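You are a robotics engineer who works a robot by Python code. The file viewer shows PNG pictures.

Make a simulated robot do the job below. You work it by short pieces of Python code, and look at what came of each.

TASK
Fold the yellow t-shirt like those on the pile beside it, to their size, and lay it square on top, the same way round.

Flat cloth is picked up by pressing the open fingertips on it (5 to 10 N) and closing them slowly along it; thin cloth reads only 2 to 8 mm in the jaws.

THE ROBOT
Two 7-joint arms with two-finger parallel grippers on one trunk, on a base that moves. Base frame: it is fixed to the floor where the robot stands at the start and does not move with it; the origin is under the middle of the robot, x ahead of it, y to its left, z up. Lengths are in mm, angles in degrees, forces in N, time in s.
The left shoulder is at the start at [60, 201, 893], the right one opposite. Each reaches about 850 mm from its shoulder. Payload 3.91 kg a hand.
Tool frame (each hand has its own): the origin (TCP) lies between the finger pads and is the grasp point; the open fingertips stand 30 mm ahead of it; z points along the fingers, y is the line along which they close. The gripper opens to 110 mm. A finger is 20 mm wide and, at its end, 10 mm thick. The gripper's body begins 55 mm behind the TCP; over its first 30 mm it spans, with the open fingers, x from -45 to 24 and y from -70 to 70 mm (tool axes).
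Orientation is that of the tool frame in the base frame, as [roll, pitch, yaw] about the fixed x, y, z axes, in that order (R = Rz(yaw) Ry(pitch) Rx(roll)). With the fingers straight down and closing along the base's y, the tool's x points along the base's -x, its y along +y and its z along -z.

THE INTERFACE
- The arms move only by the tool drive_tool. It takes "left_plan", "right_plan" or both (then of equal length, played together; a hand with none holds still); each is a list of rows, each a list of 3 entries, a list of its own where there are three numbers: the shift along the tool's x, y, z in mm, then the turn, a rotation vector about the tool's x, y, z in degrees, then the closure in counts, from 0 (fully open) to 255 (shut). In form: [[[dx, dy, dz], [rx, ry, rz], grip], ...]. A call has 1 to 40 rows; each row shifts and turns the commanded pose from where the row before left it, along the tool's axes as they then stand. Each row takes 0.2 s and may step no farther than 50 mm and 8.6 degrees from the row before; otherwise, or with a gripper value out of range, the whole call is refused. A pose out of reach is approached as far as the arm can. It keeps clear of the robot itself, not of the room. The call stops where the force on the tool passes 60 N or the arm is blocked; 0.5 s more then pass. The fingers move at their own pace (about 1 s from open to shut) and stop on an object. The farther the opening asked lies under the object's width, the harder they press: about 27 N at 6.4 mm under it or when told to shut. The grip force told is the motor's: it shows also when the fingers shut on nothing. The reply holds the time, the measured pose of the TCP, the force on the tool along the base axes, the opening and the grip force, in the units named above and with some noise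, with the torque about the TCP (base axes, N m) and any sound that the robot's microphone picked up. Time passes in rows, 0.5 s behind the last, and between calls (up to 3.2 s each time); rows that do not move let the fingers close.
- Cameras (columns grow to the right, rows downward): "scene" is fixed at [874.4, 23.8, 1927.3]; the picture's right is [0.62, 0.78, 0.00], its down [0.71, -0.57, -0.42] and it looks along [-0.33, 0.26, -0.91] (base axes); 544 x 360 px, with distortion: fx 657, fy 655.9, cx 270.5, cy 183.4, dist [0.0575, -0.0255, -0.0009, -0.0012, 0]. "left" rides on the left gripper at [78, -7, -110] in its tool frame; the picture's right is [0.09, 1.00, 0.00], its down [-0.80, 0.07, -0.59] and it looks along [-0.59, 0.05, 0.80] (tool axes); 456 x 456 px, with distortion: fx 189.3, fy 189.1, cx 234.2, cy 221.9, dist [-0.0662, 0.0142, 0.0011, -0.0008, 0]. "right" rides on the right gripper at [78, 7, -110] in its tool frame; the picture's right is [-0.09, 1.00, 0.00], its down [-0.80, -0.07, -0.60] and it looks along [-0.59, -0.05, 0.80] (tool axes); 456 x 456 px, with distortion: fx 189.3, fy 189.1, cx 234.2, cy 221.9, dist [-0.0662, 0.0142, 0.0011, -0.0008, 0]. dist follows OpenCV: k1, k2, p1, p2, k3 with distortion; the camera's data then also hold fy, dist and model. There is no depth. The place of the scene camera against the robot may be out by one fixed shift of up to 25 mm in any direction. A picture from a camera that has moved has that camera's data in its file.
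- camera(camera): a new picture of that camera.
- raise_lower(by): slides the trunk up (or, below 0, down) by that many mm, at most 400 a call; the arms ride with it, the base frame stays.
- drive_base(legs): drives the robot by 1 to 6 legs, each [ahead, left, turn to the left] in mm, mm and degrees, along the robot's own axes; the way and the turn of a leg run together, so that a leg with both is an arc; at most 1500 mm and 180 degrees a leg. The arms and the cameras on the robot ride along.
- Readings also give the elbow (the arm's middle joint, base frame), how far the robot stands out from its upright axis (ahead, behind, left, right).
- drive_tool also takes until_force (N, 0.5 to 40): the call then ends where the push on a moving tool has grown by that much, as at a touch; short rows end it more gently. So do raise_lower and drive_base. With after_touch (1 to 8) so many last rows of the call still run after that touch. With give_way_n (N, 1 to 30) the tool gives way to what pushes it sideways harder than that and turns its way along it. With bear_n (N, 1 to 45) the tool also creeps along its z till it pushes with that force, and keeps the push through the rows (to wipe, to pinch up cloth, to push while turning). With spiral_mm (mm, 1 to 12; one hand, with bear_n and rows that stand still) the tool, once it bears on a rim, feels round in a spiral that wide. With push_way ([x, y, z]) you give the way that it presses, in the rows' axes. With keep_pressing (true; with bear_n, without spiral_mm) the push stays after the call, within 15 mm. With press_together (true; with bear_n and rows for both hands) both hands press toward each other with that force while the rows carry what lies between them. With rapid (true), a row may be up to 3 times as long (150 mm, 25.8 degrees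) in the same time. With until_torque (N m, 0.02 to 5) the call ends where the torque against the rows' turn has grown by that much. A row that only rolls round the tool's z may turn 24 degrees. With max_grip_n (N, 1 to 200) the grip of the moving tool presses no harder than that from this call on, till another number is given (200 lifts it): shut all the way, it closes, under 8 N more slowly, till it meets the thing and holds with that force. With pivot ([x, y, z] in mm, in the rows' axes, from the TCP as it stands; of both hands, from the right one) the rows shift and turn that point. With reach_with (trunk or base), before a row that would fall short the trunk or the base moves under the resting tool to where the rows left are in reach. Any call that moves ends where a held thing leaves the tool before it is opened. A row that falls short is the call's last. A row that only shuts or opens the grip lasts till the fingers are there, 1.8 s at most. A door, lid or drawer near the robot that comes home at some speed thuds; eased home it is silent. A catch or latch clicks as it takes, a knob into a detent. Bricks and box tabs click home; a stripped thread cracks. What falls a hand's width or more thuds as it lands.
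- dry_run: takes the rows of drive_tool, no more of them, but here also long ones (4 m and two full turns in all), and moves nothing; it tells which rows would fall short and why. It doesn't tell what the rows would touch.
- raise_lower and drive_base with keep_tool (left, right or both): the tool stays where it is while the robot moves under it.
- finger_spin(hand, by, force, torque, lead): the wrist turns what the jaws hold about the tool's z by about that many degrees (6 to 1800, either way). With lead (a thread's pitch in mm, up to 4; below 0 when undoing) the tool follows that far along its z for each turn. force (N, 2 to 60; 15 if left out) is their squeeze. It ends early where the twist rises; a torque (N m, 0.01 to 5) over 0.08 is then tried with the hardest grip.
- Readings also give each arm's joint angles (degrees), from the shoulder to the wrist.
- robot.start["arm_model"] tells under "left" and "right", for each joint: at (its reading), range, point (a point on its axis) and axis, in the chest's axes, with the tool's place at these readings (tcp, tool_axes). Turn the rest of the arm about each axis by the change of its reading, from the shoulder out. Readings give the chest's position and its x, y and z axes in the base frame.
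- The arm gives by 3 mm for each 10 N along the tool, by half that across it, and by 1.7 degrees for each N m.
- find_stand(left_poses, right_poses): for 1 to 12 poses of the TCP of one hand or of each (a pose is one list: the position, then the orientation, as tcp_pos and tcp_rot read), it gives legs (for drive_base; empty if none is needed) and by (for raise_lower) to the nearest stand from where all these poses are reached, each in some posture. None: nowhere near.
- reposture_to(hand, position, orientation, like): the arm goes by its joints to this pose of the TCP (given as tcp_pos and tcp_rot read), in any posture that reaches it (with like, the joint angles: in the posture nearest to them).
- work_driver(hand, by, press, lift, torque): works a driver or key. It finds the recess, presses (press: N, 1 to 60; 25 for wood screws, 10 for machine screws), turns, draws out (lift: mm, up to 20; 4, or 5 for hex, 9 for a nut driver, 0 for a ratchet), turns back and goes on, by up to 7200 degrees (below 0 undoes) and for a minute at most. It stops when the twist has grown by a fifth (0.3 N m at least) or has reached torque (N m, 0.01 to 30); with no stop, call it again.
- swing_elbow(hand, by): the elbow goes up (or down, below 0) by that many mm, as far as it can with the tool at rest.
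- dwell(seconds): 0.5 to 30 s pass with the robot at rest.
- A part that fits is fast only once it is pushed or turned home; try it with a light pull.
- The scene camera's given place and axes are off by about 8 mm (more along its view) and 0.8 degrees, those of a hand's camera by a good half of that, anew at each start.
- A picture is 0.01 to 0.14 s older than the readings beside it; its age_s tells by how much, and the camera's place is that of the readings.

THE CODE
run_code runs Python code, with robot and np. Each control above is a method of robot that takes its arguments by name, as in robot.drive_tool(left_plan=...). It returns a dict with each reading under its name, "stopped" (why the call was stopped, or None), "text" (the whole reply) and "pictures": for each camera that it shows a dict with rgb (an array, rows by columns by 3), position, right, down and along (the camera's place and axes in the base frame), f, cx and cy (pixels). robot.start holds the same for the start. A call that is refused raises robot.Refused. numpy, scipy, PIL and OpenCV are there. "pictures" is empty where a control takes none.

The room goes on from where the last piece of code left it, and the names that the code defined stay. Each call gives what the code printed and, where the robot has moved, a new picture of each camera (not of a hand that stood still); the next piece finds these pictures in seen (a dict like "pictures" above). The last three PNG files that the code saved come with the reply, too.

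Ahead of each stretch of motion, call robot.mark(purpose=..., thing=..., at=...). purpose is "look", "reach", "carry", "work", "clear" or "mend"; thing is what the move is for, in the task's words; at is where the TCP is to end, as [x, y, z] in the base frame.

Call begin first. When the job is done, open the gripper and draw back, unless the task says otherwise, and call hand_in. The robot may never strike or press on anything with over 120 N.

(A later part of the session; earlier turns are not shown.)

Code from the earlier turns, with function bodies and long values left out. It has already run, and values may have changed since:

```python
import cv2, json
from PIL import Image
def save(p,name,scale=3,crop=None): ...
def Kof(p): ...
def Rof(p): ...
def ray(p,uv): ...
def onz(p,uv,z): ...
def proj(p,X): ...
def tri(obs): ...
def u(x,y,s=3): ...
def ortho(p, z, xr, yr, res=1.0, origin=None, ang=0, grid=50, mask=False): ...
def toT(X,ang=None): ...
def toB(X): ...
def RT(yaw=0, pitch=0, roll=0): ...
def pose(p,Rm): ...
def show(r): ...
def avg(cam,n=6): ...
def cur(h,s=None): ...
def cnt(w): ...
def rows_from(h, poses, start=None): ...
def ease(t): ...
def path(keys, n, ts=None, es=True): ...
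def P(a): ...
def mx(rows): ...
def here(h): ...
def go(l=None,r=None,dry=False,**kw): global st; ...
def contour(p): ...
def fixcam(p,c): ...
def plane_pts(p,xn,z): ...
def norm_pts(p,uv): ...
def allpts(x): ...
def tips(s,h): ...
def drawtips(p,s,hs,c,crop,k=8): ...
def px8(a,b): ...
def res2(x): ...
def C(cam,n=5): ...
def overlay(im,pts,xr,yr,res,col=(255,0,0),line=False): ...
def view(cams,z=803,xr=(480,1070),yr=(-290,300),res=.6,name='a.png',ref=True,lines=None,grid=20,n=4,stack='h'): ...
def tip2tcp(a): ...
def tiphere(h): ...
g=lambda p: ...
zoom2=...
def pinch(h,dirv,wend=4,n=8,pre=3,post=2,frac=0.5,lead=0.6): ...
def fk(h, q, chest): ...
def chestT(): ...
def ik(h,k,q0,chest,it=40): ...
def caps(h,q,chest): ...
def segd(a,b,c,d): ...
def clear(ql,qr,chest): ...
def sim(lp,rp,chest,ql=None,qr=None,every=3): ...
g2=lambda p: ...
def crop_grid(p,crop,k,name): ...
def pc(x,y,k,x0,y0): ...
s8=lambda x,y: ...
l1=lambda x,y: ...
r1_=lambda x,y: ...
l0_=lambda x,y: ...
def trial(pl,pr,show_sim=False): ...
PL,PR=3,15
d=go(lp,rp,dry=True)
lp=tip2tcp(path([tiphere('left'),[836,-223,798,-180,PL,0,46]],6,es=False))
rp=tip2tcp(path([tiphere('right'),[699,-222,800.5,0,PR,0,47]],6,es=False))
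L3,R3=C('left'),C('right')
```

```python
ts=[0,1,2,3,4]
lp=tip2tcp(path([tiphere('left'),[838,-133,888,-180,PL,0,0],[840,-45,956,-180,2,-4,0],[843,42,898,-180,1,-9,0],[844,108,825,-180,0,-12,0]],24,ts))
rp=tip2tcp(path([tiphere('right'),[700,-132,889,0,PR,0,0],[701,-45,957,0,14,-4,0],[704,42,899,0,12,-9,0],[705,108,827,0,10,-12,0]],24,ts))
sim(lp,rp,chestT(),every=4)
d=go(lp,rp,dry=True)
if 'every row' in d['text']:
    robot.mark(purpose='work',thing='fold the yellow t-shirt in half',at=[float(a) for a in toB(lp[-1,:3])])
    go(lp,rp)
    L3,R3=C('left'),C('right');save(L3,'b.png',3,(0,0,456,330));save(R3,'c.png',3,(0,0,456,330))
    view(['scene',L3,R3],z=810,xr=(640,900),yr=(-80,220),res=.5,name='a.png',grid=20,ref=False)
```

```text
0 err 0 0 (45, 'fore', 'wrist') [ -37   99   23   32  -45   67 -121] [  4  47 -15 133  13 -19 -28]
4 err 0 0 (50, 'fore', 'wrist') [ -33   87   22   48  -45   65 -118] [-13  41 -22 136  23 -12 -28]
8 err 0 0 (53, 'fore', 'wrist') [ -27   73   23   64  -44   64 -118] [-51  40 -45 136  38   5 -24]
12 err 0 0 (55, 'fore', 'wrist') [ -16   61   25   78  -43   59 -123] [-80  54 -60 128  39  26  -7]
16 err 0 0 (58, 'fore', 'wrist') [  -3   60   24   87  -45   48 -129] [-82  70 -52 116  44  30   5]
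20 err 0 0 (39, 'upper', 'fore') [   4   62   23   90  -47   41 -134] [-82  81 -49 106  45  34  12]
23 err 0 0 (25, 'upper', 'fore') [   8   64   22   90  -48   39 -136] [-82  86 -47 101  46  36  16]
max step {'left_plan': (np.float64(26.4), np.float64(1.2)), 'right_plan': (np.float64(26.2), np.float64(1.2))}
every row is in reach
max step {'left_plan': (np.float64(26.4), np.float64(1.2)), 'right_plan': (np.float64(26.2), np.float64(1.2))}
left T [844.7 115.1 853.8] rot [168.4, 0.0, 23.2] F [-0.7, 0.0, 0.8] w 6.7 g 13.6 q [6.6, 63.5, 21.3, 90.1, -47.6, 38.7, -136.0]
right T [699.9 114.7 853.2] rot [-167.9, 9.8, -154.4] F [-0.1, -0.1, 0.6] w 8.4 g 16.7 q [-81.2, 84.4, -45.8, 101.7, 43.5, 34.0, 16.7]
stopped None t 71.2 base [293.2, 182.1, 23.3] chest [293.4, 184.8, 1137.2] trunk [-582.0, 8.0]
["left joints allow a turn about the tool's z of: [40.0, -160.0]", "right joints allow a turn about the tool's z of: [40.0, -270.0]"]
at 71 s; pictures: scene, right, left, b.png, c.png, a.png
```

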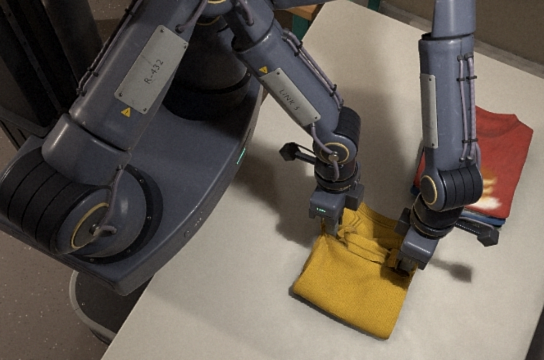

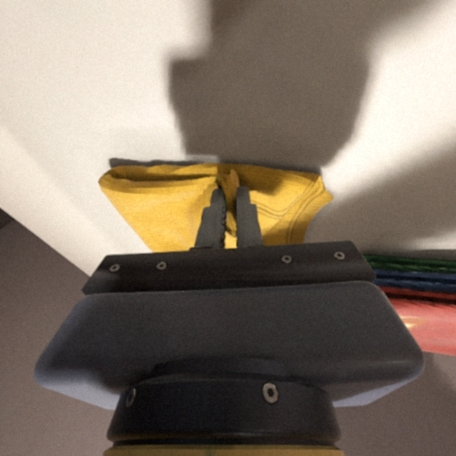

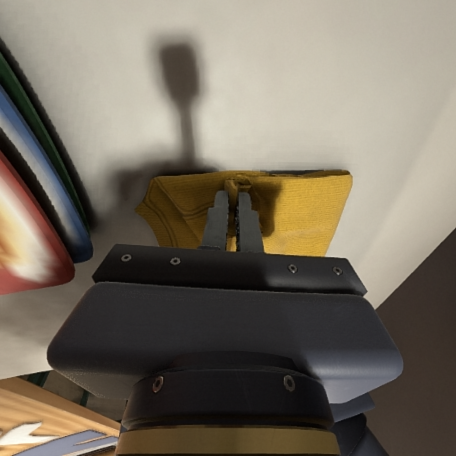

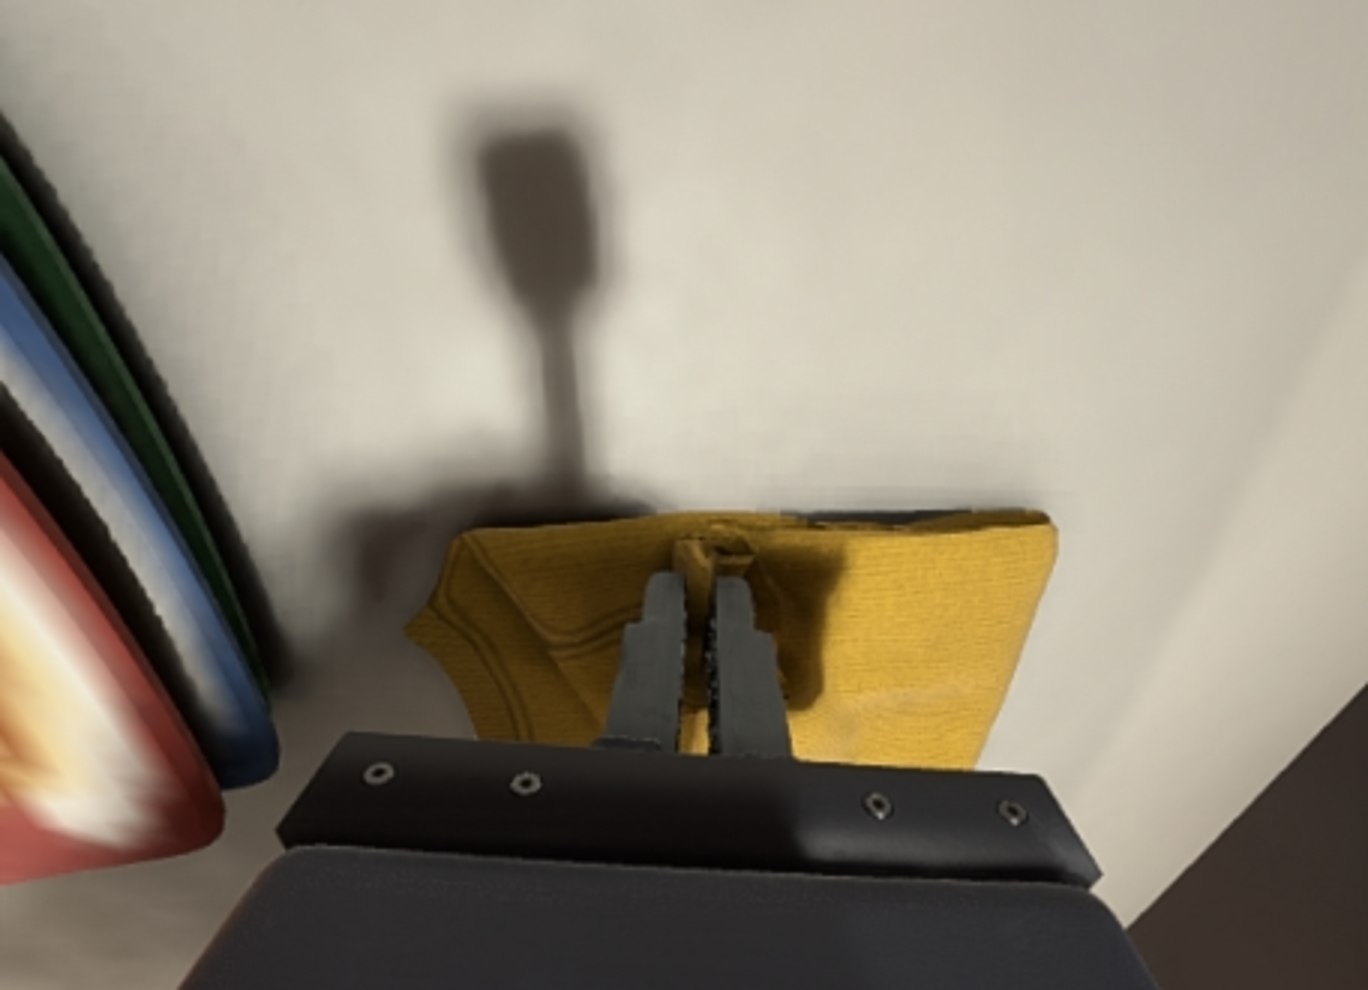

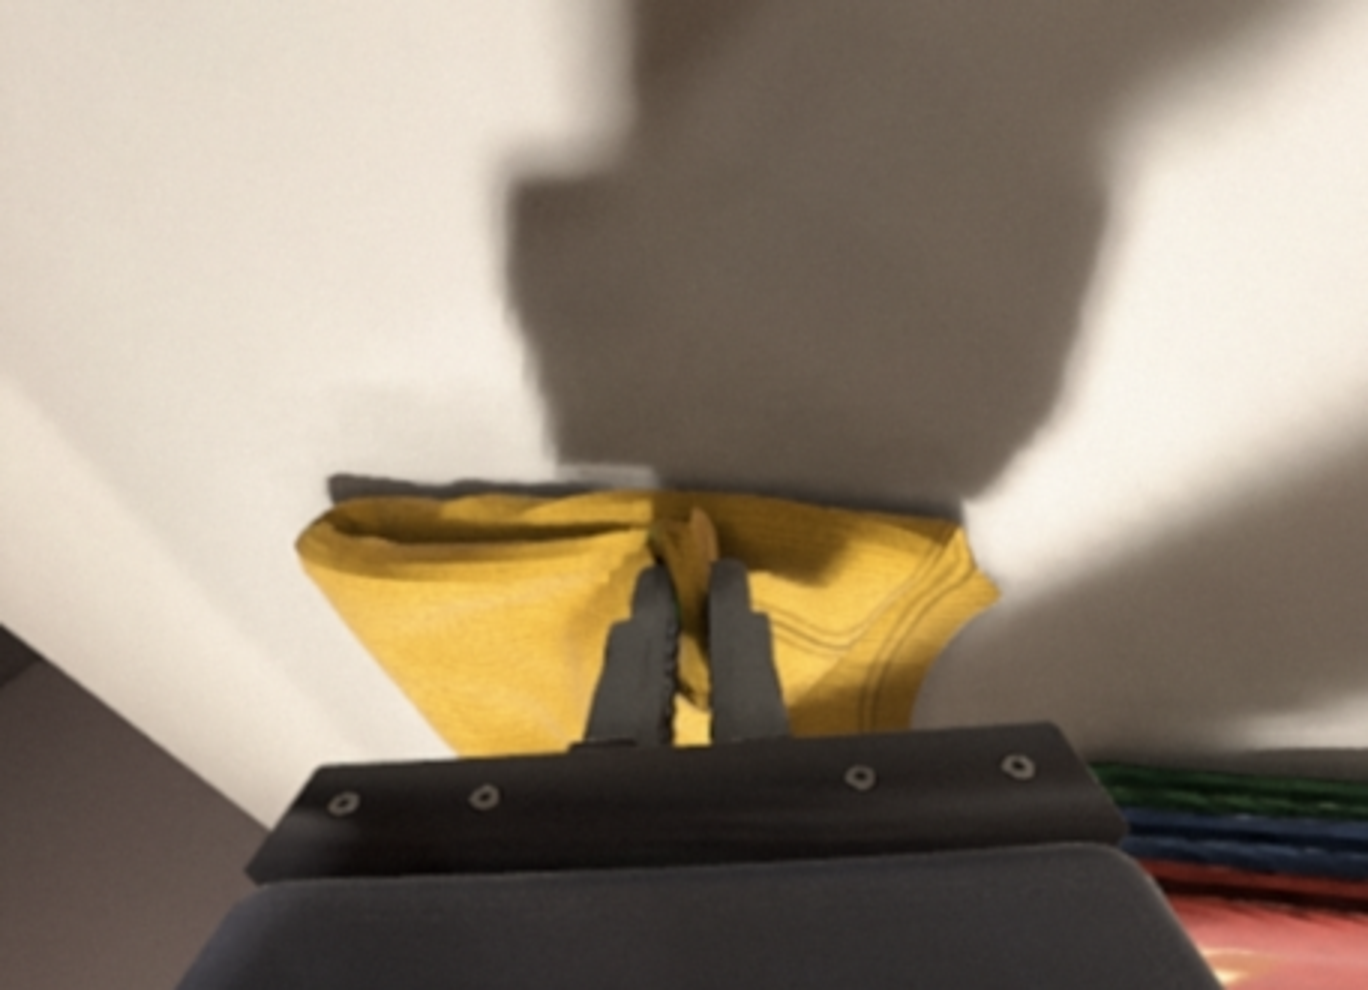

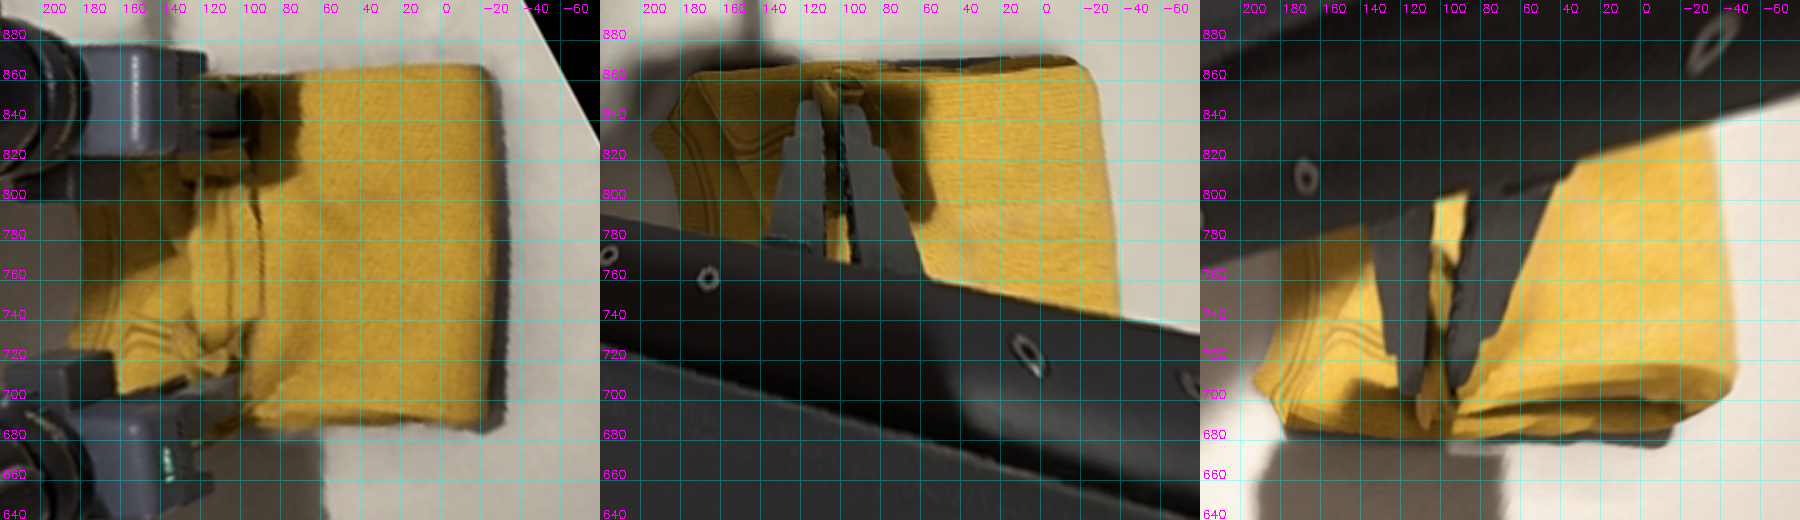

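```python
l0,r0=tiphere('left'),tiphere('right')
lA=[np.r_[l0[:6],16]]*3;rA=[np.r_[r0[:6],18]]*3
ts=[0,1,2,3,4]
lB=path([lA[-1],[844,132,822,-180,0,-8,34],[844,156,819,-180,0,-4,42],[844,182,820,-180,0,0,46],[845,180,848,-180,0,0,50]],14,ts,es=False)
rB=path([rA[-1],[705,132,823,0,9,-8,34],[705,156,820,0,8,-4,42],[705,182,821,0,7,0,46],[705,180,848,0,7,0,50]],14,ts,es=False)
lp=tip2tcp(np.vstack([lA,lB]));rp=tip2tcp(np.vstack([rA,rB]))
ql,qr=sim(lp,rp,chestT(),every=4)
d=go(lp,rp,dry=True)
print('--- pick and lift')
l2=tip2tcp(path([lB[-1],[846,138,812,-180,0,0,50],[846,115,812,-180,0,0,0],[846,50,900,-180,0,0,0],[846,-10,1040,-180,0,0,0]],20))
r2=tip2tcp(path([rB[-1],[703,138,812,0,7,0,50],[703,115,812,0,7,0,0],[703,50,900,0,10,0,0],[703,-10,1040,0,12,0,0]],20))
ql2,qr2=sim(l2,r2,chestT(),ql,qr,every=4)
```

```text
0 err 0 0 (28, 'upper', 'fore') [   7   64   22   90  -47   39 -137] [-81  85 -46 101  44  34  17]
4 err 0 0 (29, 'upper', 'fore') [   6   63   20   90  -48   40 -136] [-80  84 -45 100  44  34  17]
8 err 0 0 (30, 'upper', 'fore') [   6   62   17   90  -50   41 -135] [-78  83 -42  98  47  33  16]
12 err 0 0 (31, 'upper', 'fore') [   5   61   14   91  -52   43 -134] [-76  82 -40  95  49  33  15]
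16 err 0 0 (38, 'upper', 'fore') [   5   58   16   92  -50   46 -135] [-78  78 -42  97  47  35  15]
max step {'left_plan': (np.float64(11.6), np.float64(1.5)), 'right_plan': (np.float64(11.1), np.float64(1.5))}
every row is in reach
--- pick and lift
0 err 0 0 (38, 'upper', 'fore') [   4   59   16   91  -51   45 -134] [-77  79 -41  97  48  34  14]
4 err 0 0 (50, 'fore', 'wrist') [  -1   66   15   87  -52   44 -129] [-70  77 -36 104  51  24   5]
8 err 0 0 (51, 'fore', 'wrist') [  -8   64   18   84  -48   51 -126] [-68  66 -39 116  49  20  -2]
12 err 0 0 (51, 'fore', 'wrist') [ -13   59   22   79  -43   62 -126] [-77  54 -53 122  41  28  -2]
16 err 0 0 (47, 'fore', 'wrist') [ -18   57   25   73  -39   71 -127] [-86  46 -67 123  31  38   0]
19 err 0 0 (44, 'fore', 'wrist') [ -20   56   26   69  -38   76 -127] [-91  43 -74 122  27  43   2]
at 71 s; pictures: scene
```

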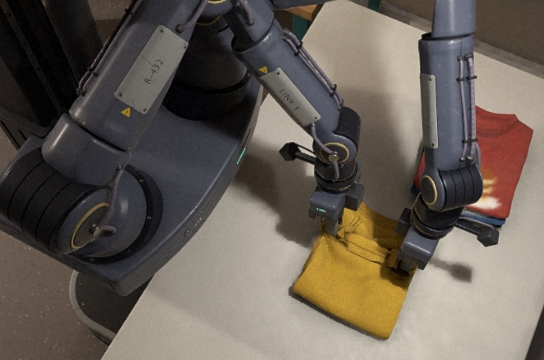

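```python
robot.mark(purpose='clear',thing='hem of the yellow t-shirt',at=[float(a) for a in toB(lp[-1,:3])])
go(lp,rp)
L3,R3,S3=C('left'),C('right'),C('scene');save(L3,'b.png',4,(100,100,400,300));save(R3,'c.png',4,(50,100,350,300))
view([S3,L3,R3],z=810,xr=(640,900),yr=(-80,220),res=.5,name='a.png',grid=20,ref=False)
```

```text
max step {'left_plan': (np.float64(11.6), np.float64(1.5)), 'right_plan': (np.float64(11.1), np.float64(1.5))}
left T [845.1 180.  877.8] rot [180.0, -0.1, 23.1] F [-0.2, -0.1, -0.1] w 48.7 g 0.0 q [4.6, 57.2, 16.0, 92.2, -50.4, 45.7, -134.9]
right T [701.8 179.4 878. ] rot [-179.8, 6.7, -156.7] F [0.0, -0.2, 0.0] w 49.0 g 0.1 q [-78.2, 78.7, -42.6, 96.7, 47.9, 36.4, 14.8]
stopped None t 75.1 base [293.2, 182.1, 23.3] chest [293.4, 185.0, 1137.1] trunk [-582.0, 8.0]
["left joints allow a turn about the tool's z of: [40.0, -170.0]", "right joints allow a turn about the tool's z of: [100.0, -270.0]"]
at 75 s; pictures: scene, right, left, b.png, c.png, a.png
```

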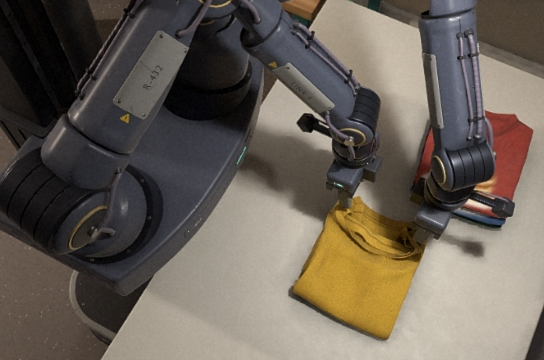

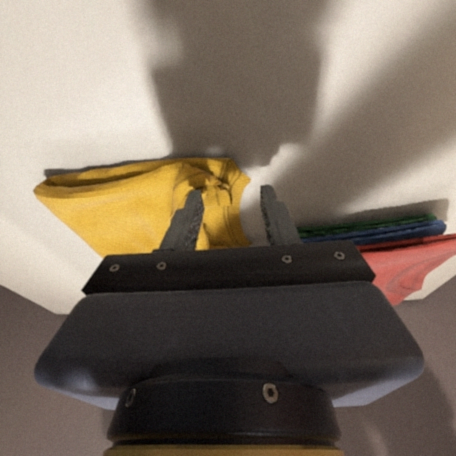

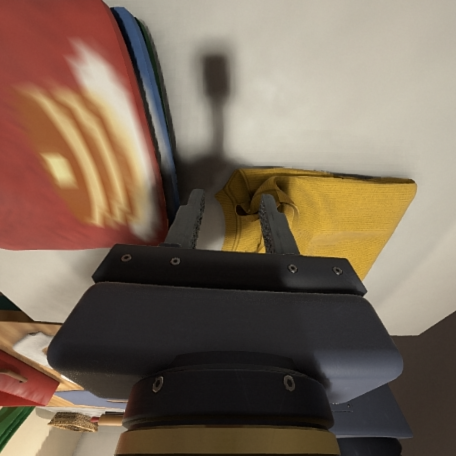

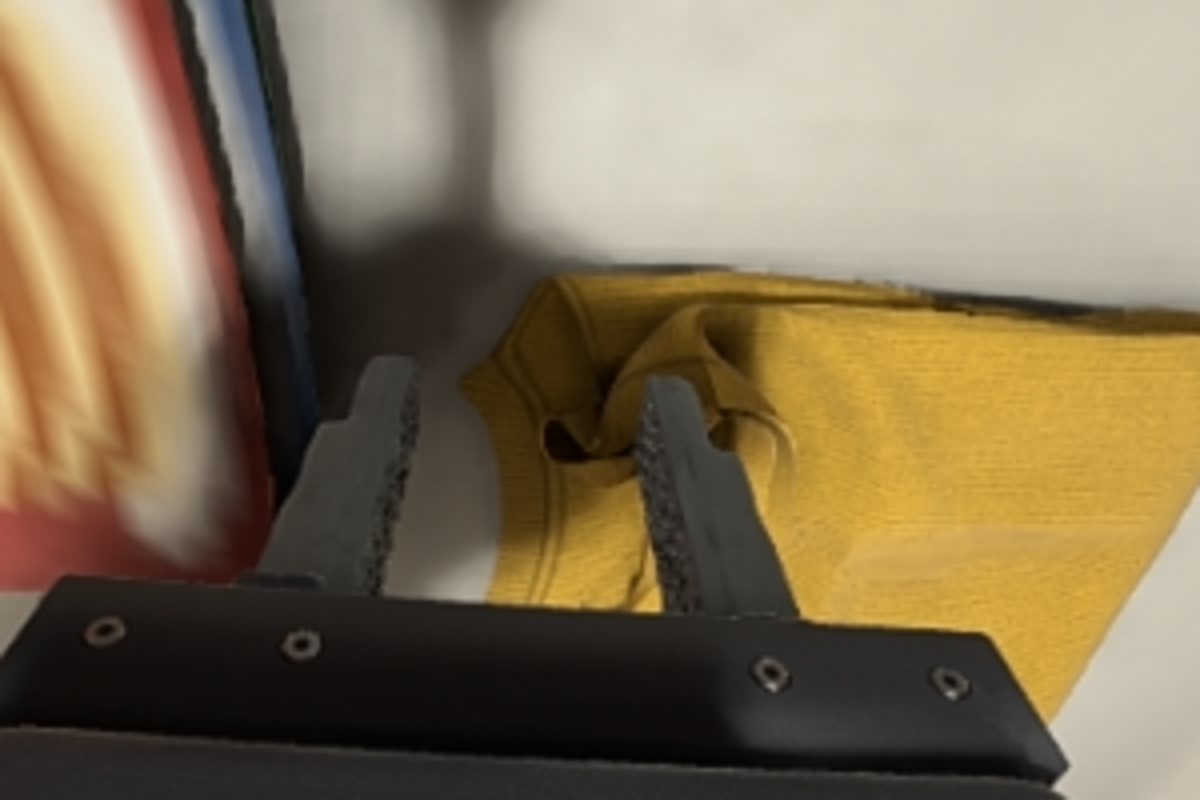

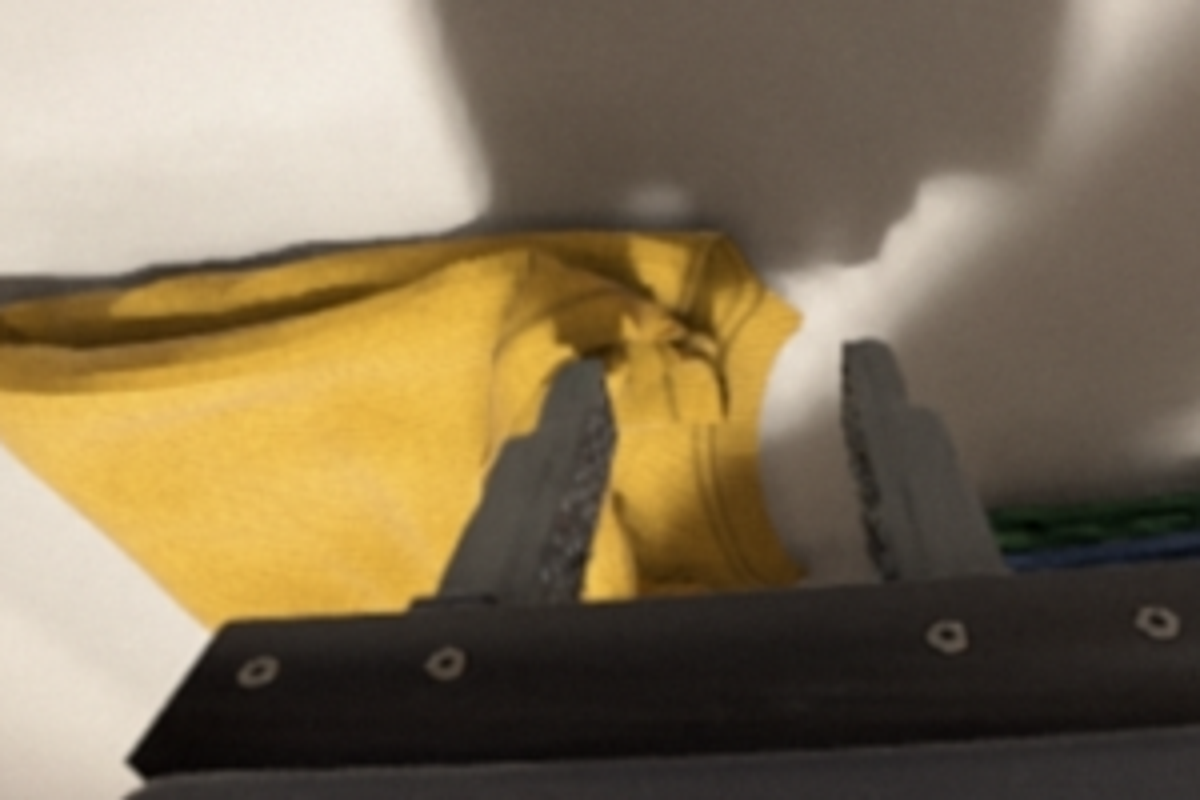

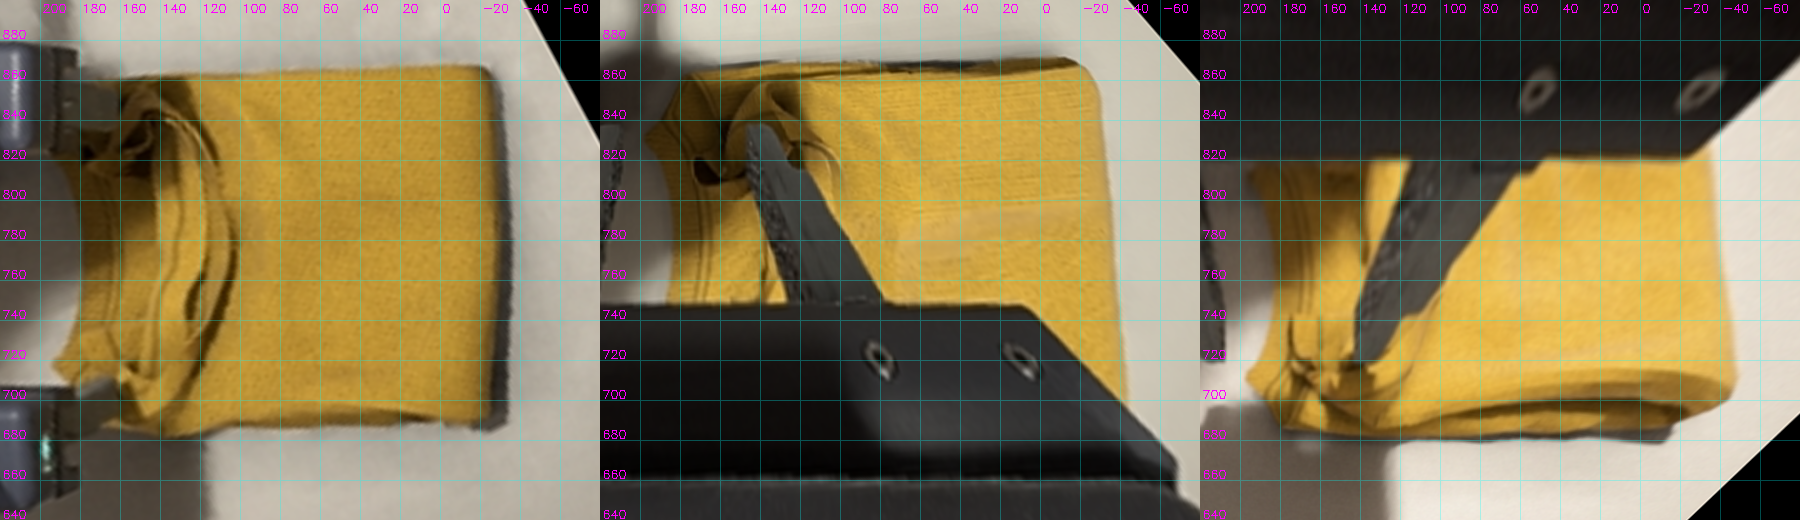

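```python
S7,L7,R7=C('scene',12),C('left',8),C('right',8)
def enh(p,crop,k,gam=0.7):
    im=p['rgb'][crop[1]:crop[3],crop[0]:crop[2]].astype(float)
    im=cv2.resize(im,None,fx=k,fy=k,interpolation=cv2.INTER_CUBIC);im=im+0.8*(im-cv2.GaussianBlur(im,(0,0),k*1.2))
    return (255*(np.clip(im,0,255)/255)**gam).astype(np.uint8)
Image.fromarray(enh(S7,(310,185,440,290),11)).save('a.png')
Image.fromarray(enh(L7,(205,155,325,260),11)).save('b.png')
Image.fromarray(enh(R7,(150,145,270,255),11,0.9)).save('c.png')
```

```text
at 75 s; pictures: a.png, b.png, c.png
```

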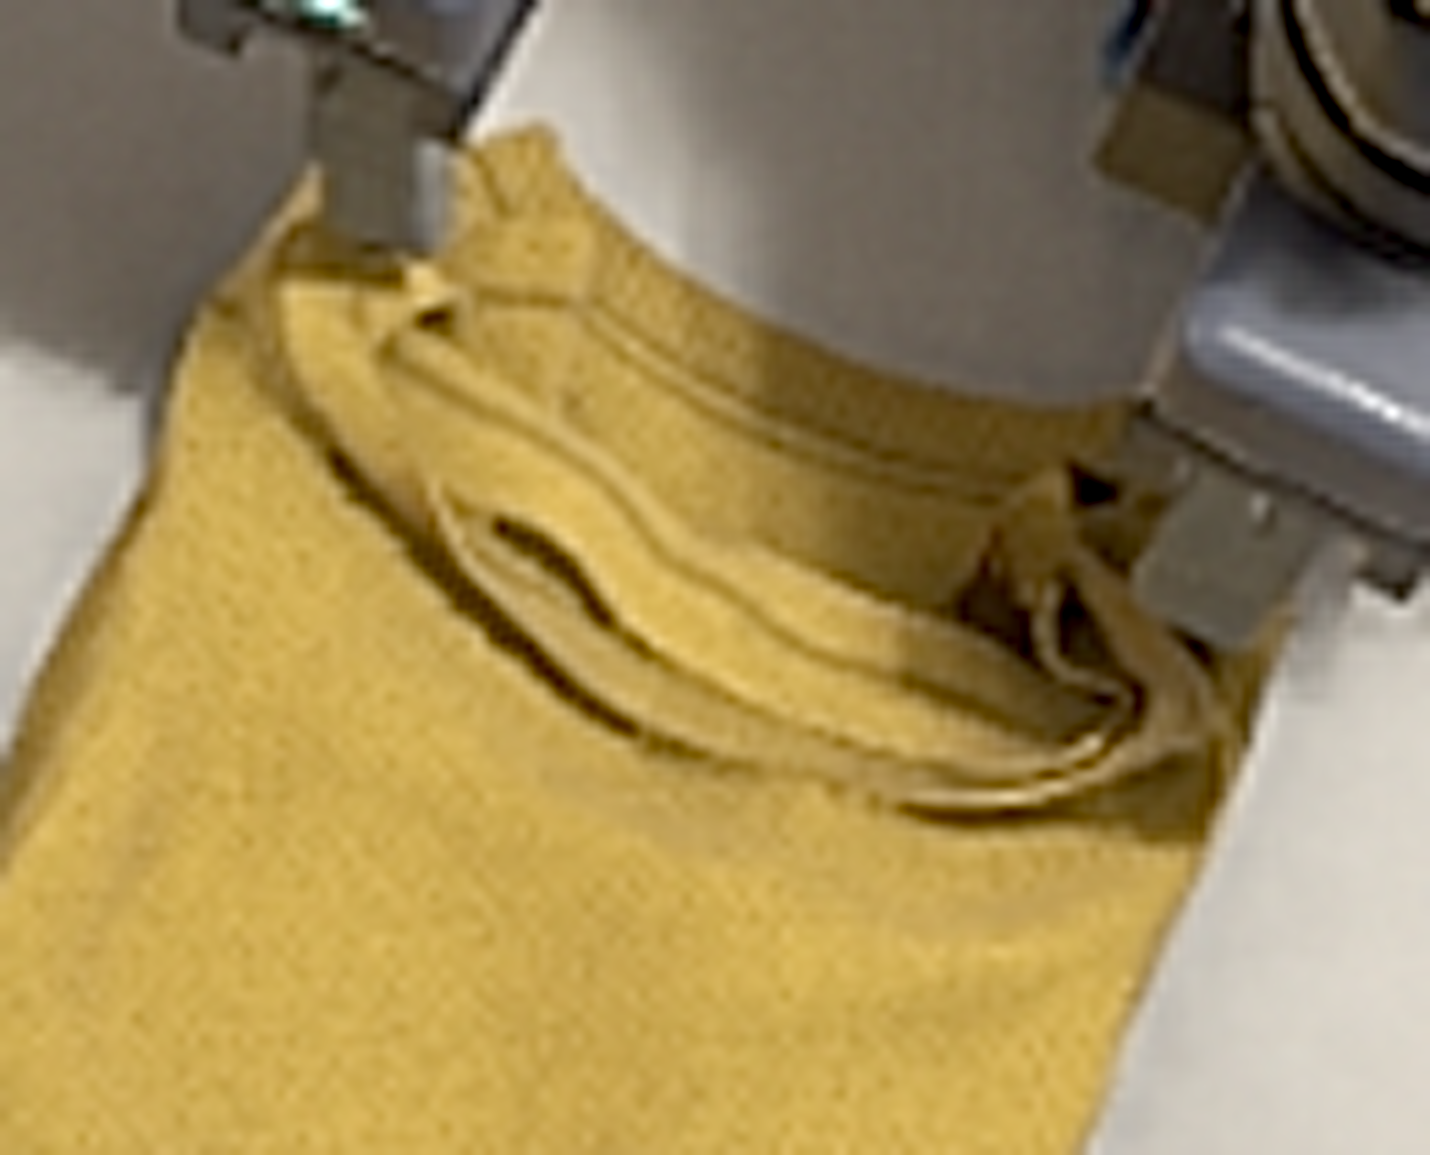

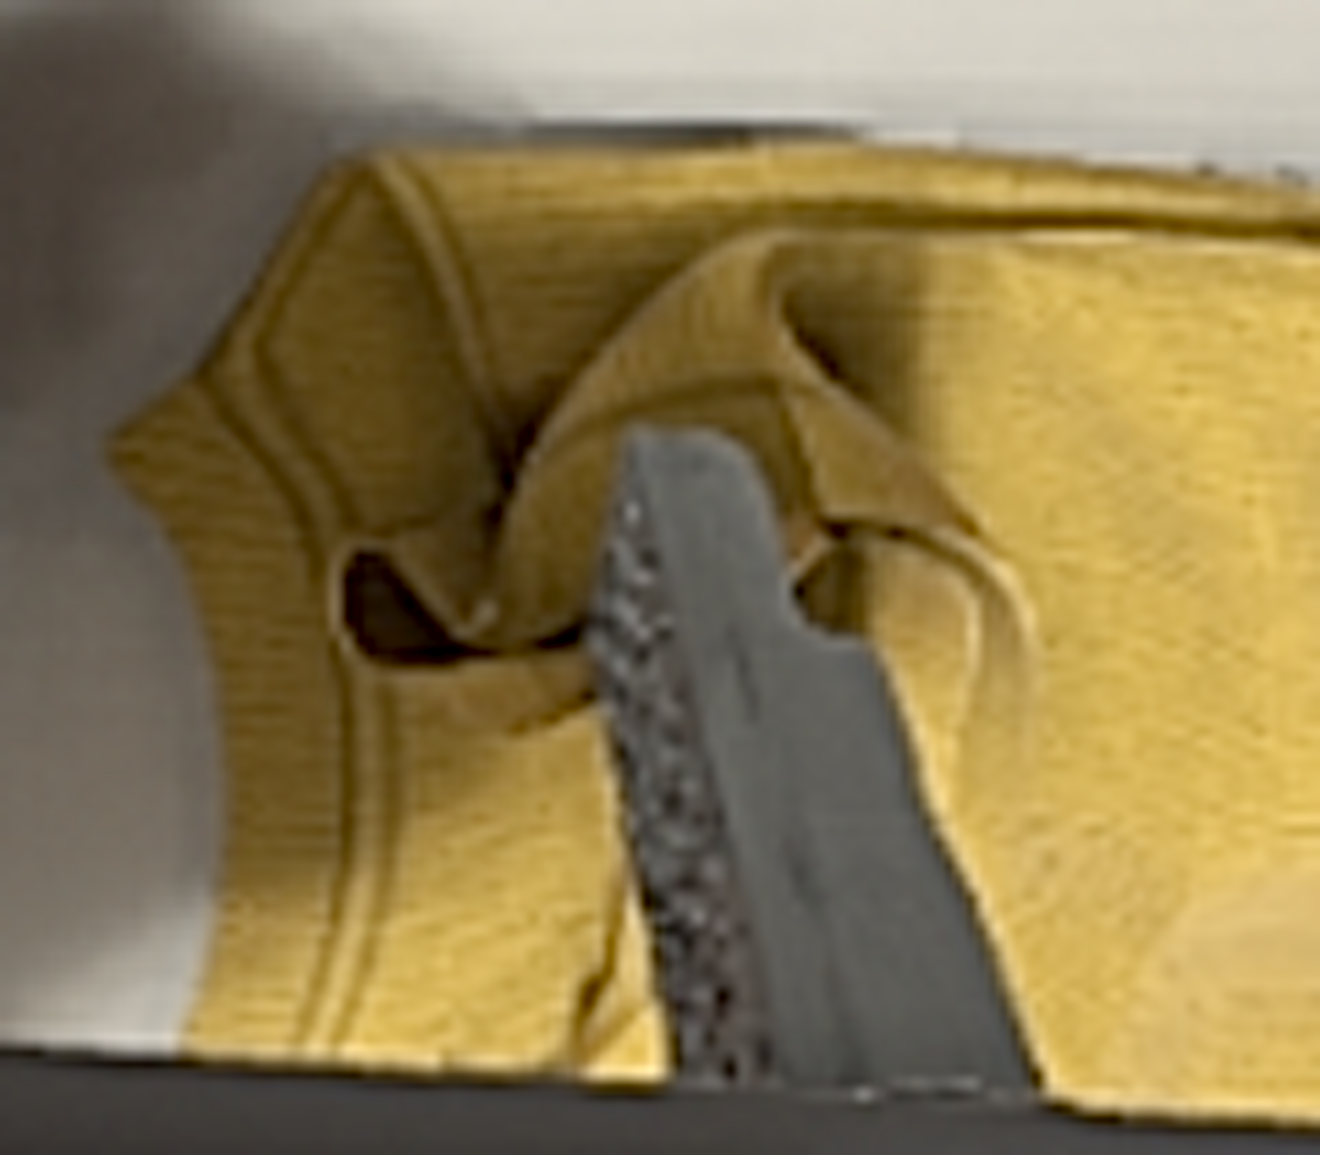

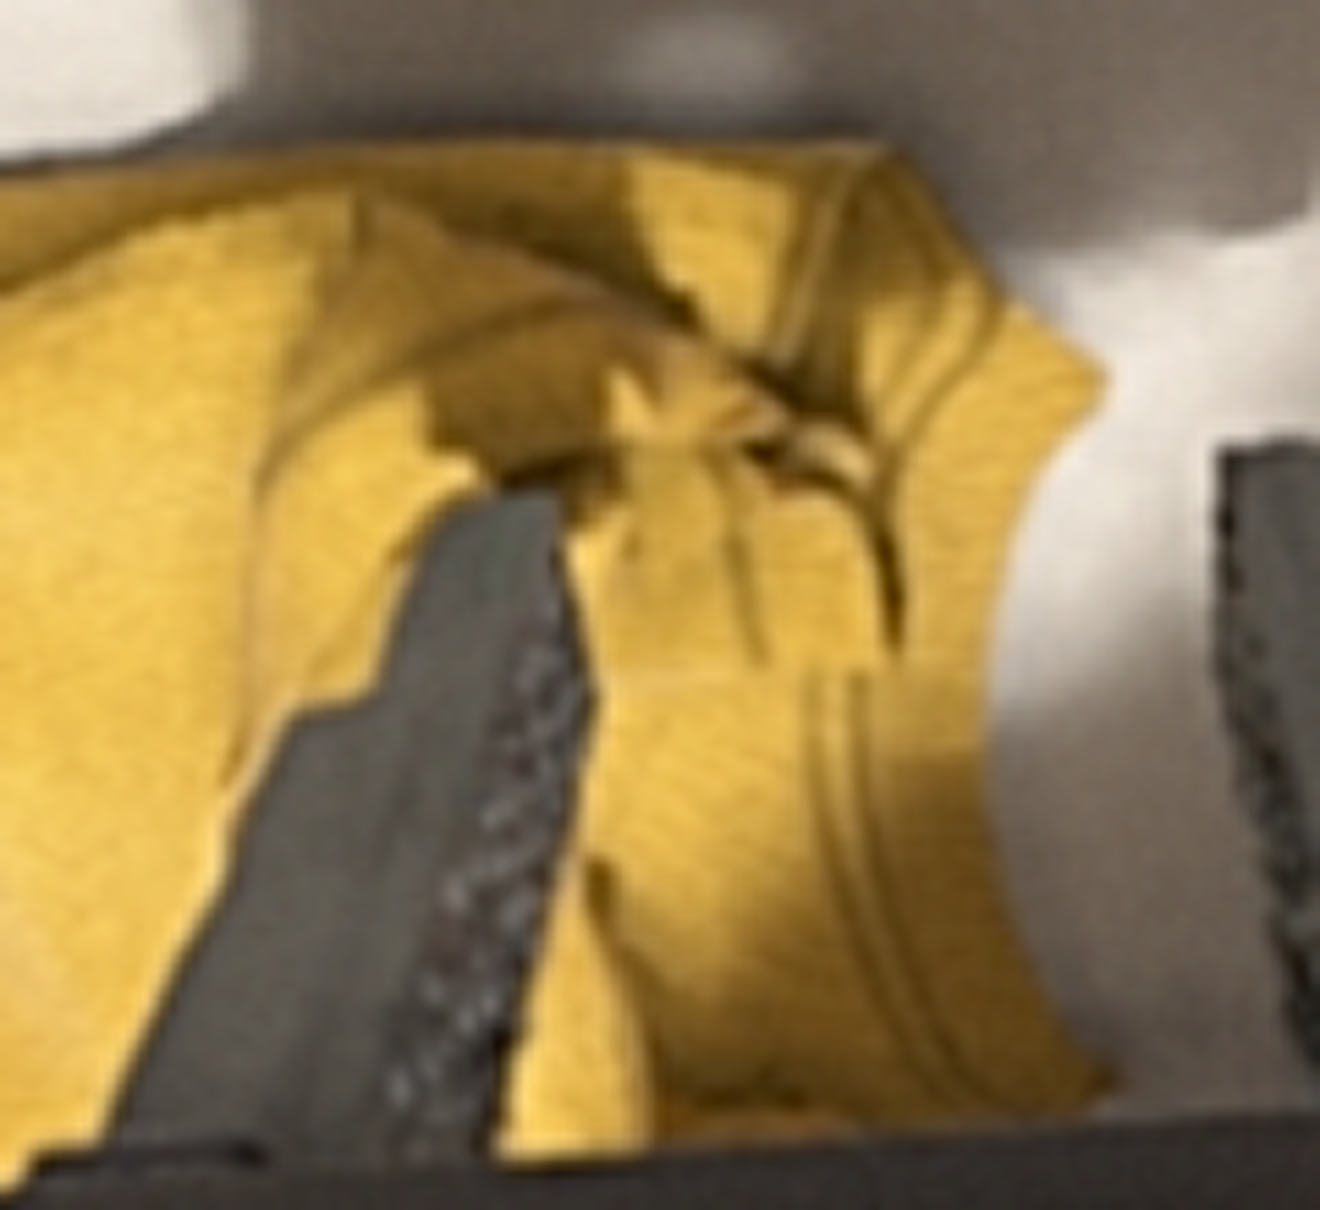

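```python
l0,r0=tiphere('left'),tiphere('right')
ts=[0,1.2,2.1,2.7,4.0,5.4,6.1]
lB=path([l0,[822,115,856,-180,-8,0,10],[804,72,836,-180,-13,0,0],[803,80,818,-180,-13,0,0],[803,130,815,-180,-13,0,0],[803,185,812,-180,-13,0,0],[812,192,842,-180,-10,0,20]],28,ts,es=False)
rB=path([r0,[730,115,857,0,16,0,10],[749,72,838,0,22,0,0],[750,80,820,0,22,0,0],[750,130,817,0,22,0,0],[750,185,814,0,22,0,0],[740,192,843,0,18,0,20]],28,ts,es=False)
lp=tip2tcp(lB);rp=tip2tcp(rB)
ql,qr=sim(lp,rp,chestT(),every=3)
d=go(lp,rp,dry=True)
# gap between the two gripper bodies' inner corners
a=lp[15];b=rp[15]
print([ (a[:3]+toT(RT(*a[3:6])@np.array(c)))[[0,2]].round() for c in ([-45,0,-55],[-45,0,-85],[-10,0,30])],[ (b[:3]+toT(RT(*b[3:6])@np.array(c)))[[0,2]].round() for c in ([-45,0,-55],[-45,0,-85],[-10,0,30])])
```

```text
0 err 0 0 (42, 'upper', 'fore') [   4   58   17   91  -49   48 -135] [-78  77 -43  99  48  33  13]
3 err 0 0 (55, 'upper', 'fore') [   0   61   19   87  -45   54 -134] [-76  74 -42 106  50  24   7]
6 err 0 0 (48, 'body', 'body') [  -3   65   20   84  -42   58 -133] [-71  71 -38 112  52  11  -1]
9 err 0 0 (28, 'fing', 'fing') [  -5   69   21   81  -41   59 -132] [-62  69 -31 115  52  -1  -6]
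12 err 0 0 (26, 'fing', 'fing') [  -3   71   20   81  -42   58 -133] [-61  72 -29 112  53  -2  -5]
15 err 0 0 (26, 'fing', 'fing') [  -1   69   19   83  -43   57 -135] [-67  76 -33 109  56   4  -2]
18 err 0 0 (26, 'fing', 'fing') [   3   67   19   85  -43   56 -137] [-73  81 -37 104  57  10   2]
21 err 0 0 (24, 'upper', 'fore') [   6   65   18   87  -44   55 -139] [-79  85 -42  99  57  17   9]
24 err 0 0 (12, 'upper', 'fore') [   8   64   18   88  -44   55 -141] [-81  88 -44  96  57  21  13]
27 err 0 0 (18, 'upper', 'fore') [   8   59   18   90  -45   55 -141] [-83  85 -47  95  54  29  14]
max step {'left_plan': (np.float64(14.9), np.float64(1.7)), 'right_plan': (np.float64(14.9), np.float64(2.0))}
every row is in reach
[array([778., 909.]), array([785., 938.]), array([793., 818.])] [array([760., 914.]), array([749., 941.]), array([759., 822.])]
at 75 s; pictures: scene
```

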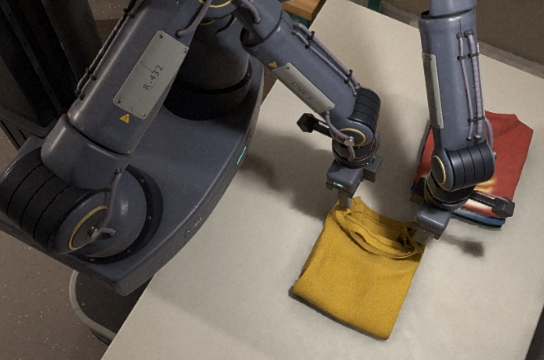

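```python
lB=path([l0,[822,115,857,-180,-11,0,10],[805,72,837,-180,-18,0,0],[804,80,819,-180,-18,0,0],[804,130,818,-180,-18,0,0],[804,185,813,-180,-18,0,0],[818,186,846,-180,-12,0,30]],28,ts,es=False)
rB=path([r0,[728,115,857,0,16,0,10],[747,72,838,0,22,0,0],[748,80,820,0,22,0,0],[748,130,819,0,22,0,0],[748,185,814,0,22,0,0],[733,186,846,0,16,0,30]],28,ts,es=False)
lp=tip2tcp(lB);rp=tip2tcp(rB)
d=go(lp,rp,dry=True)
if 'every row' in d['text']:
    robot.mark(purpose='mend',thing='smooth the turned-back hem of the yellow t-shirt',at=[float(a) for a in toB(lp[-1,:3])])
    go(lp,rp)
    S7,L7,R7=C('scene',10),C('left',6),C('right',6)
    Image.fromarray(enh(S7,(280,175,440,345),7)).save('b.png')
    Image.fromarray(np.hstack([enh(L7,(200,130,360,270),5.5),enh(R7,(110,130,270,270),5.5,.9)])).save('c.png')
    view([S7,L7,R7],z=810,xr=(640,900),yr=(-80,220),res=.5,name='a.png',grid=20,ref=False)
```

```text
max step {'left_plan': (np.float64(15.3), np.float64(2.6)), 'right_plan': (np.float64(15.1), np.float64(2.6))}
every row is in reach
max step {'left_plan': (np.float64(15.3), np.float64(2.6)), 'right_plan': (np.float64(15.1), np.float64(2.6))}
left T [824.8 186.  875.4] rot [179.8, 12.3, 23.2] F [-0.5, 0.6, 0.4] w 30.0 g 0.1 q [7.7, 60.5, 19.5, 86.4, -42.5, 58.7, -142.9]
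right T [724.6 186.2 874.6] rot [179.9, 16.1, -157.0] F [0.0, -0.2, 0.1] w 29.7 g 0.1 q [-82.2, 82.8, -46.0, 96.9, 53.2, 29.6, 13.8]
stopped None t 81.6 base [293.2, 182.1, 23.3] chest [293.3, 185.1, 1137.0] trunk [-582.0, 8.0]
["left joints allow a turn about the tool's z of: [40.0, -150.0]", "right joints allow a turn about the tool's z of: [60.0, -280.0]"]
at 82 s; pictures: scene, right, left, b.png, c.png, a.png
```

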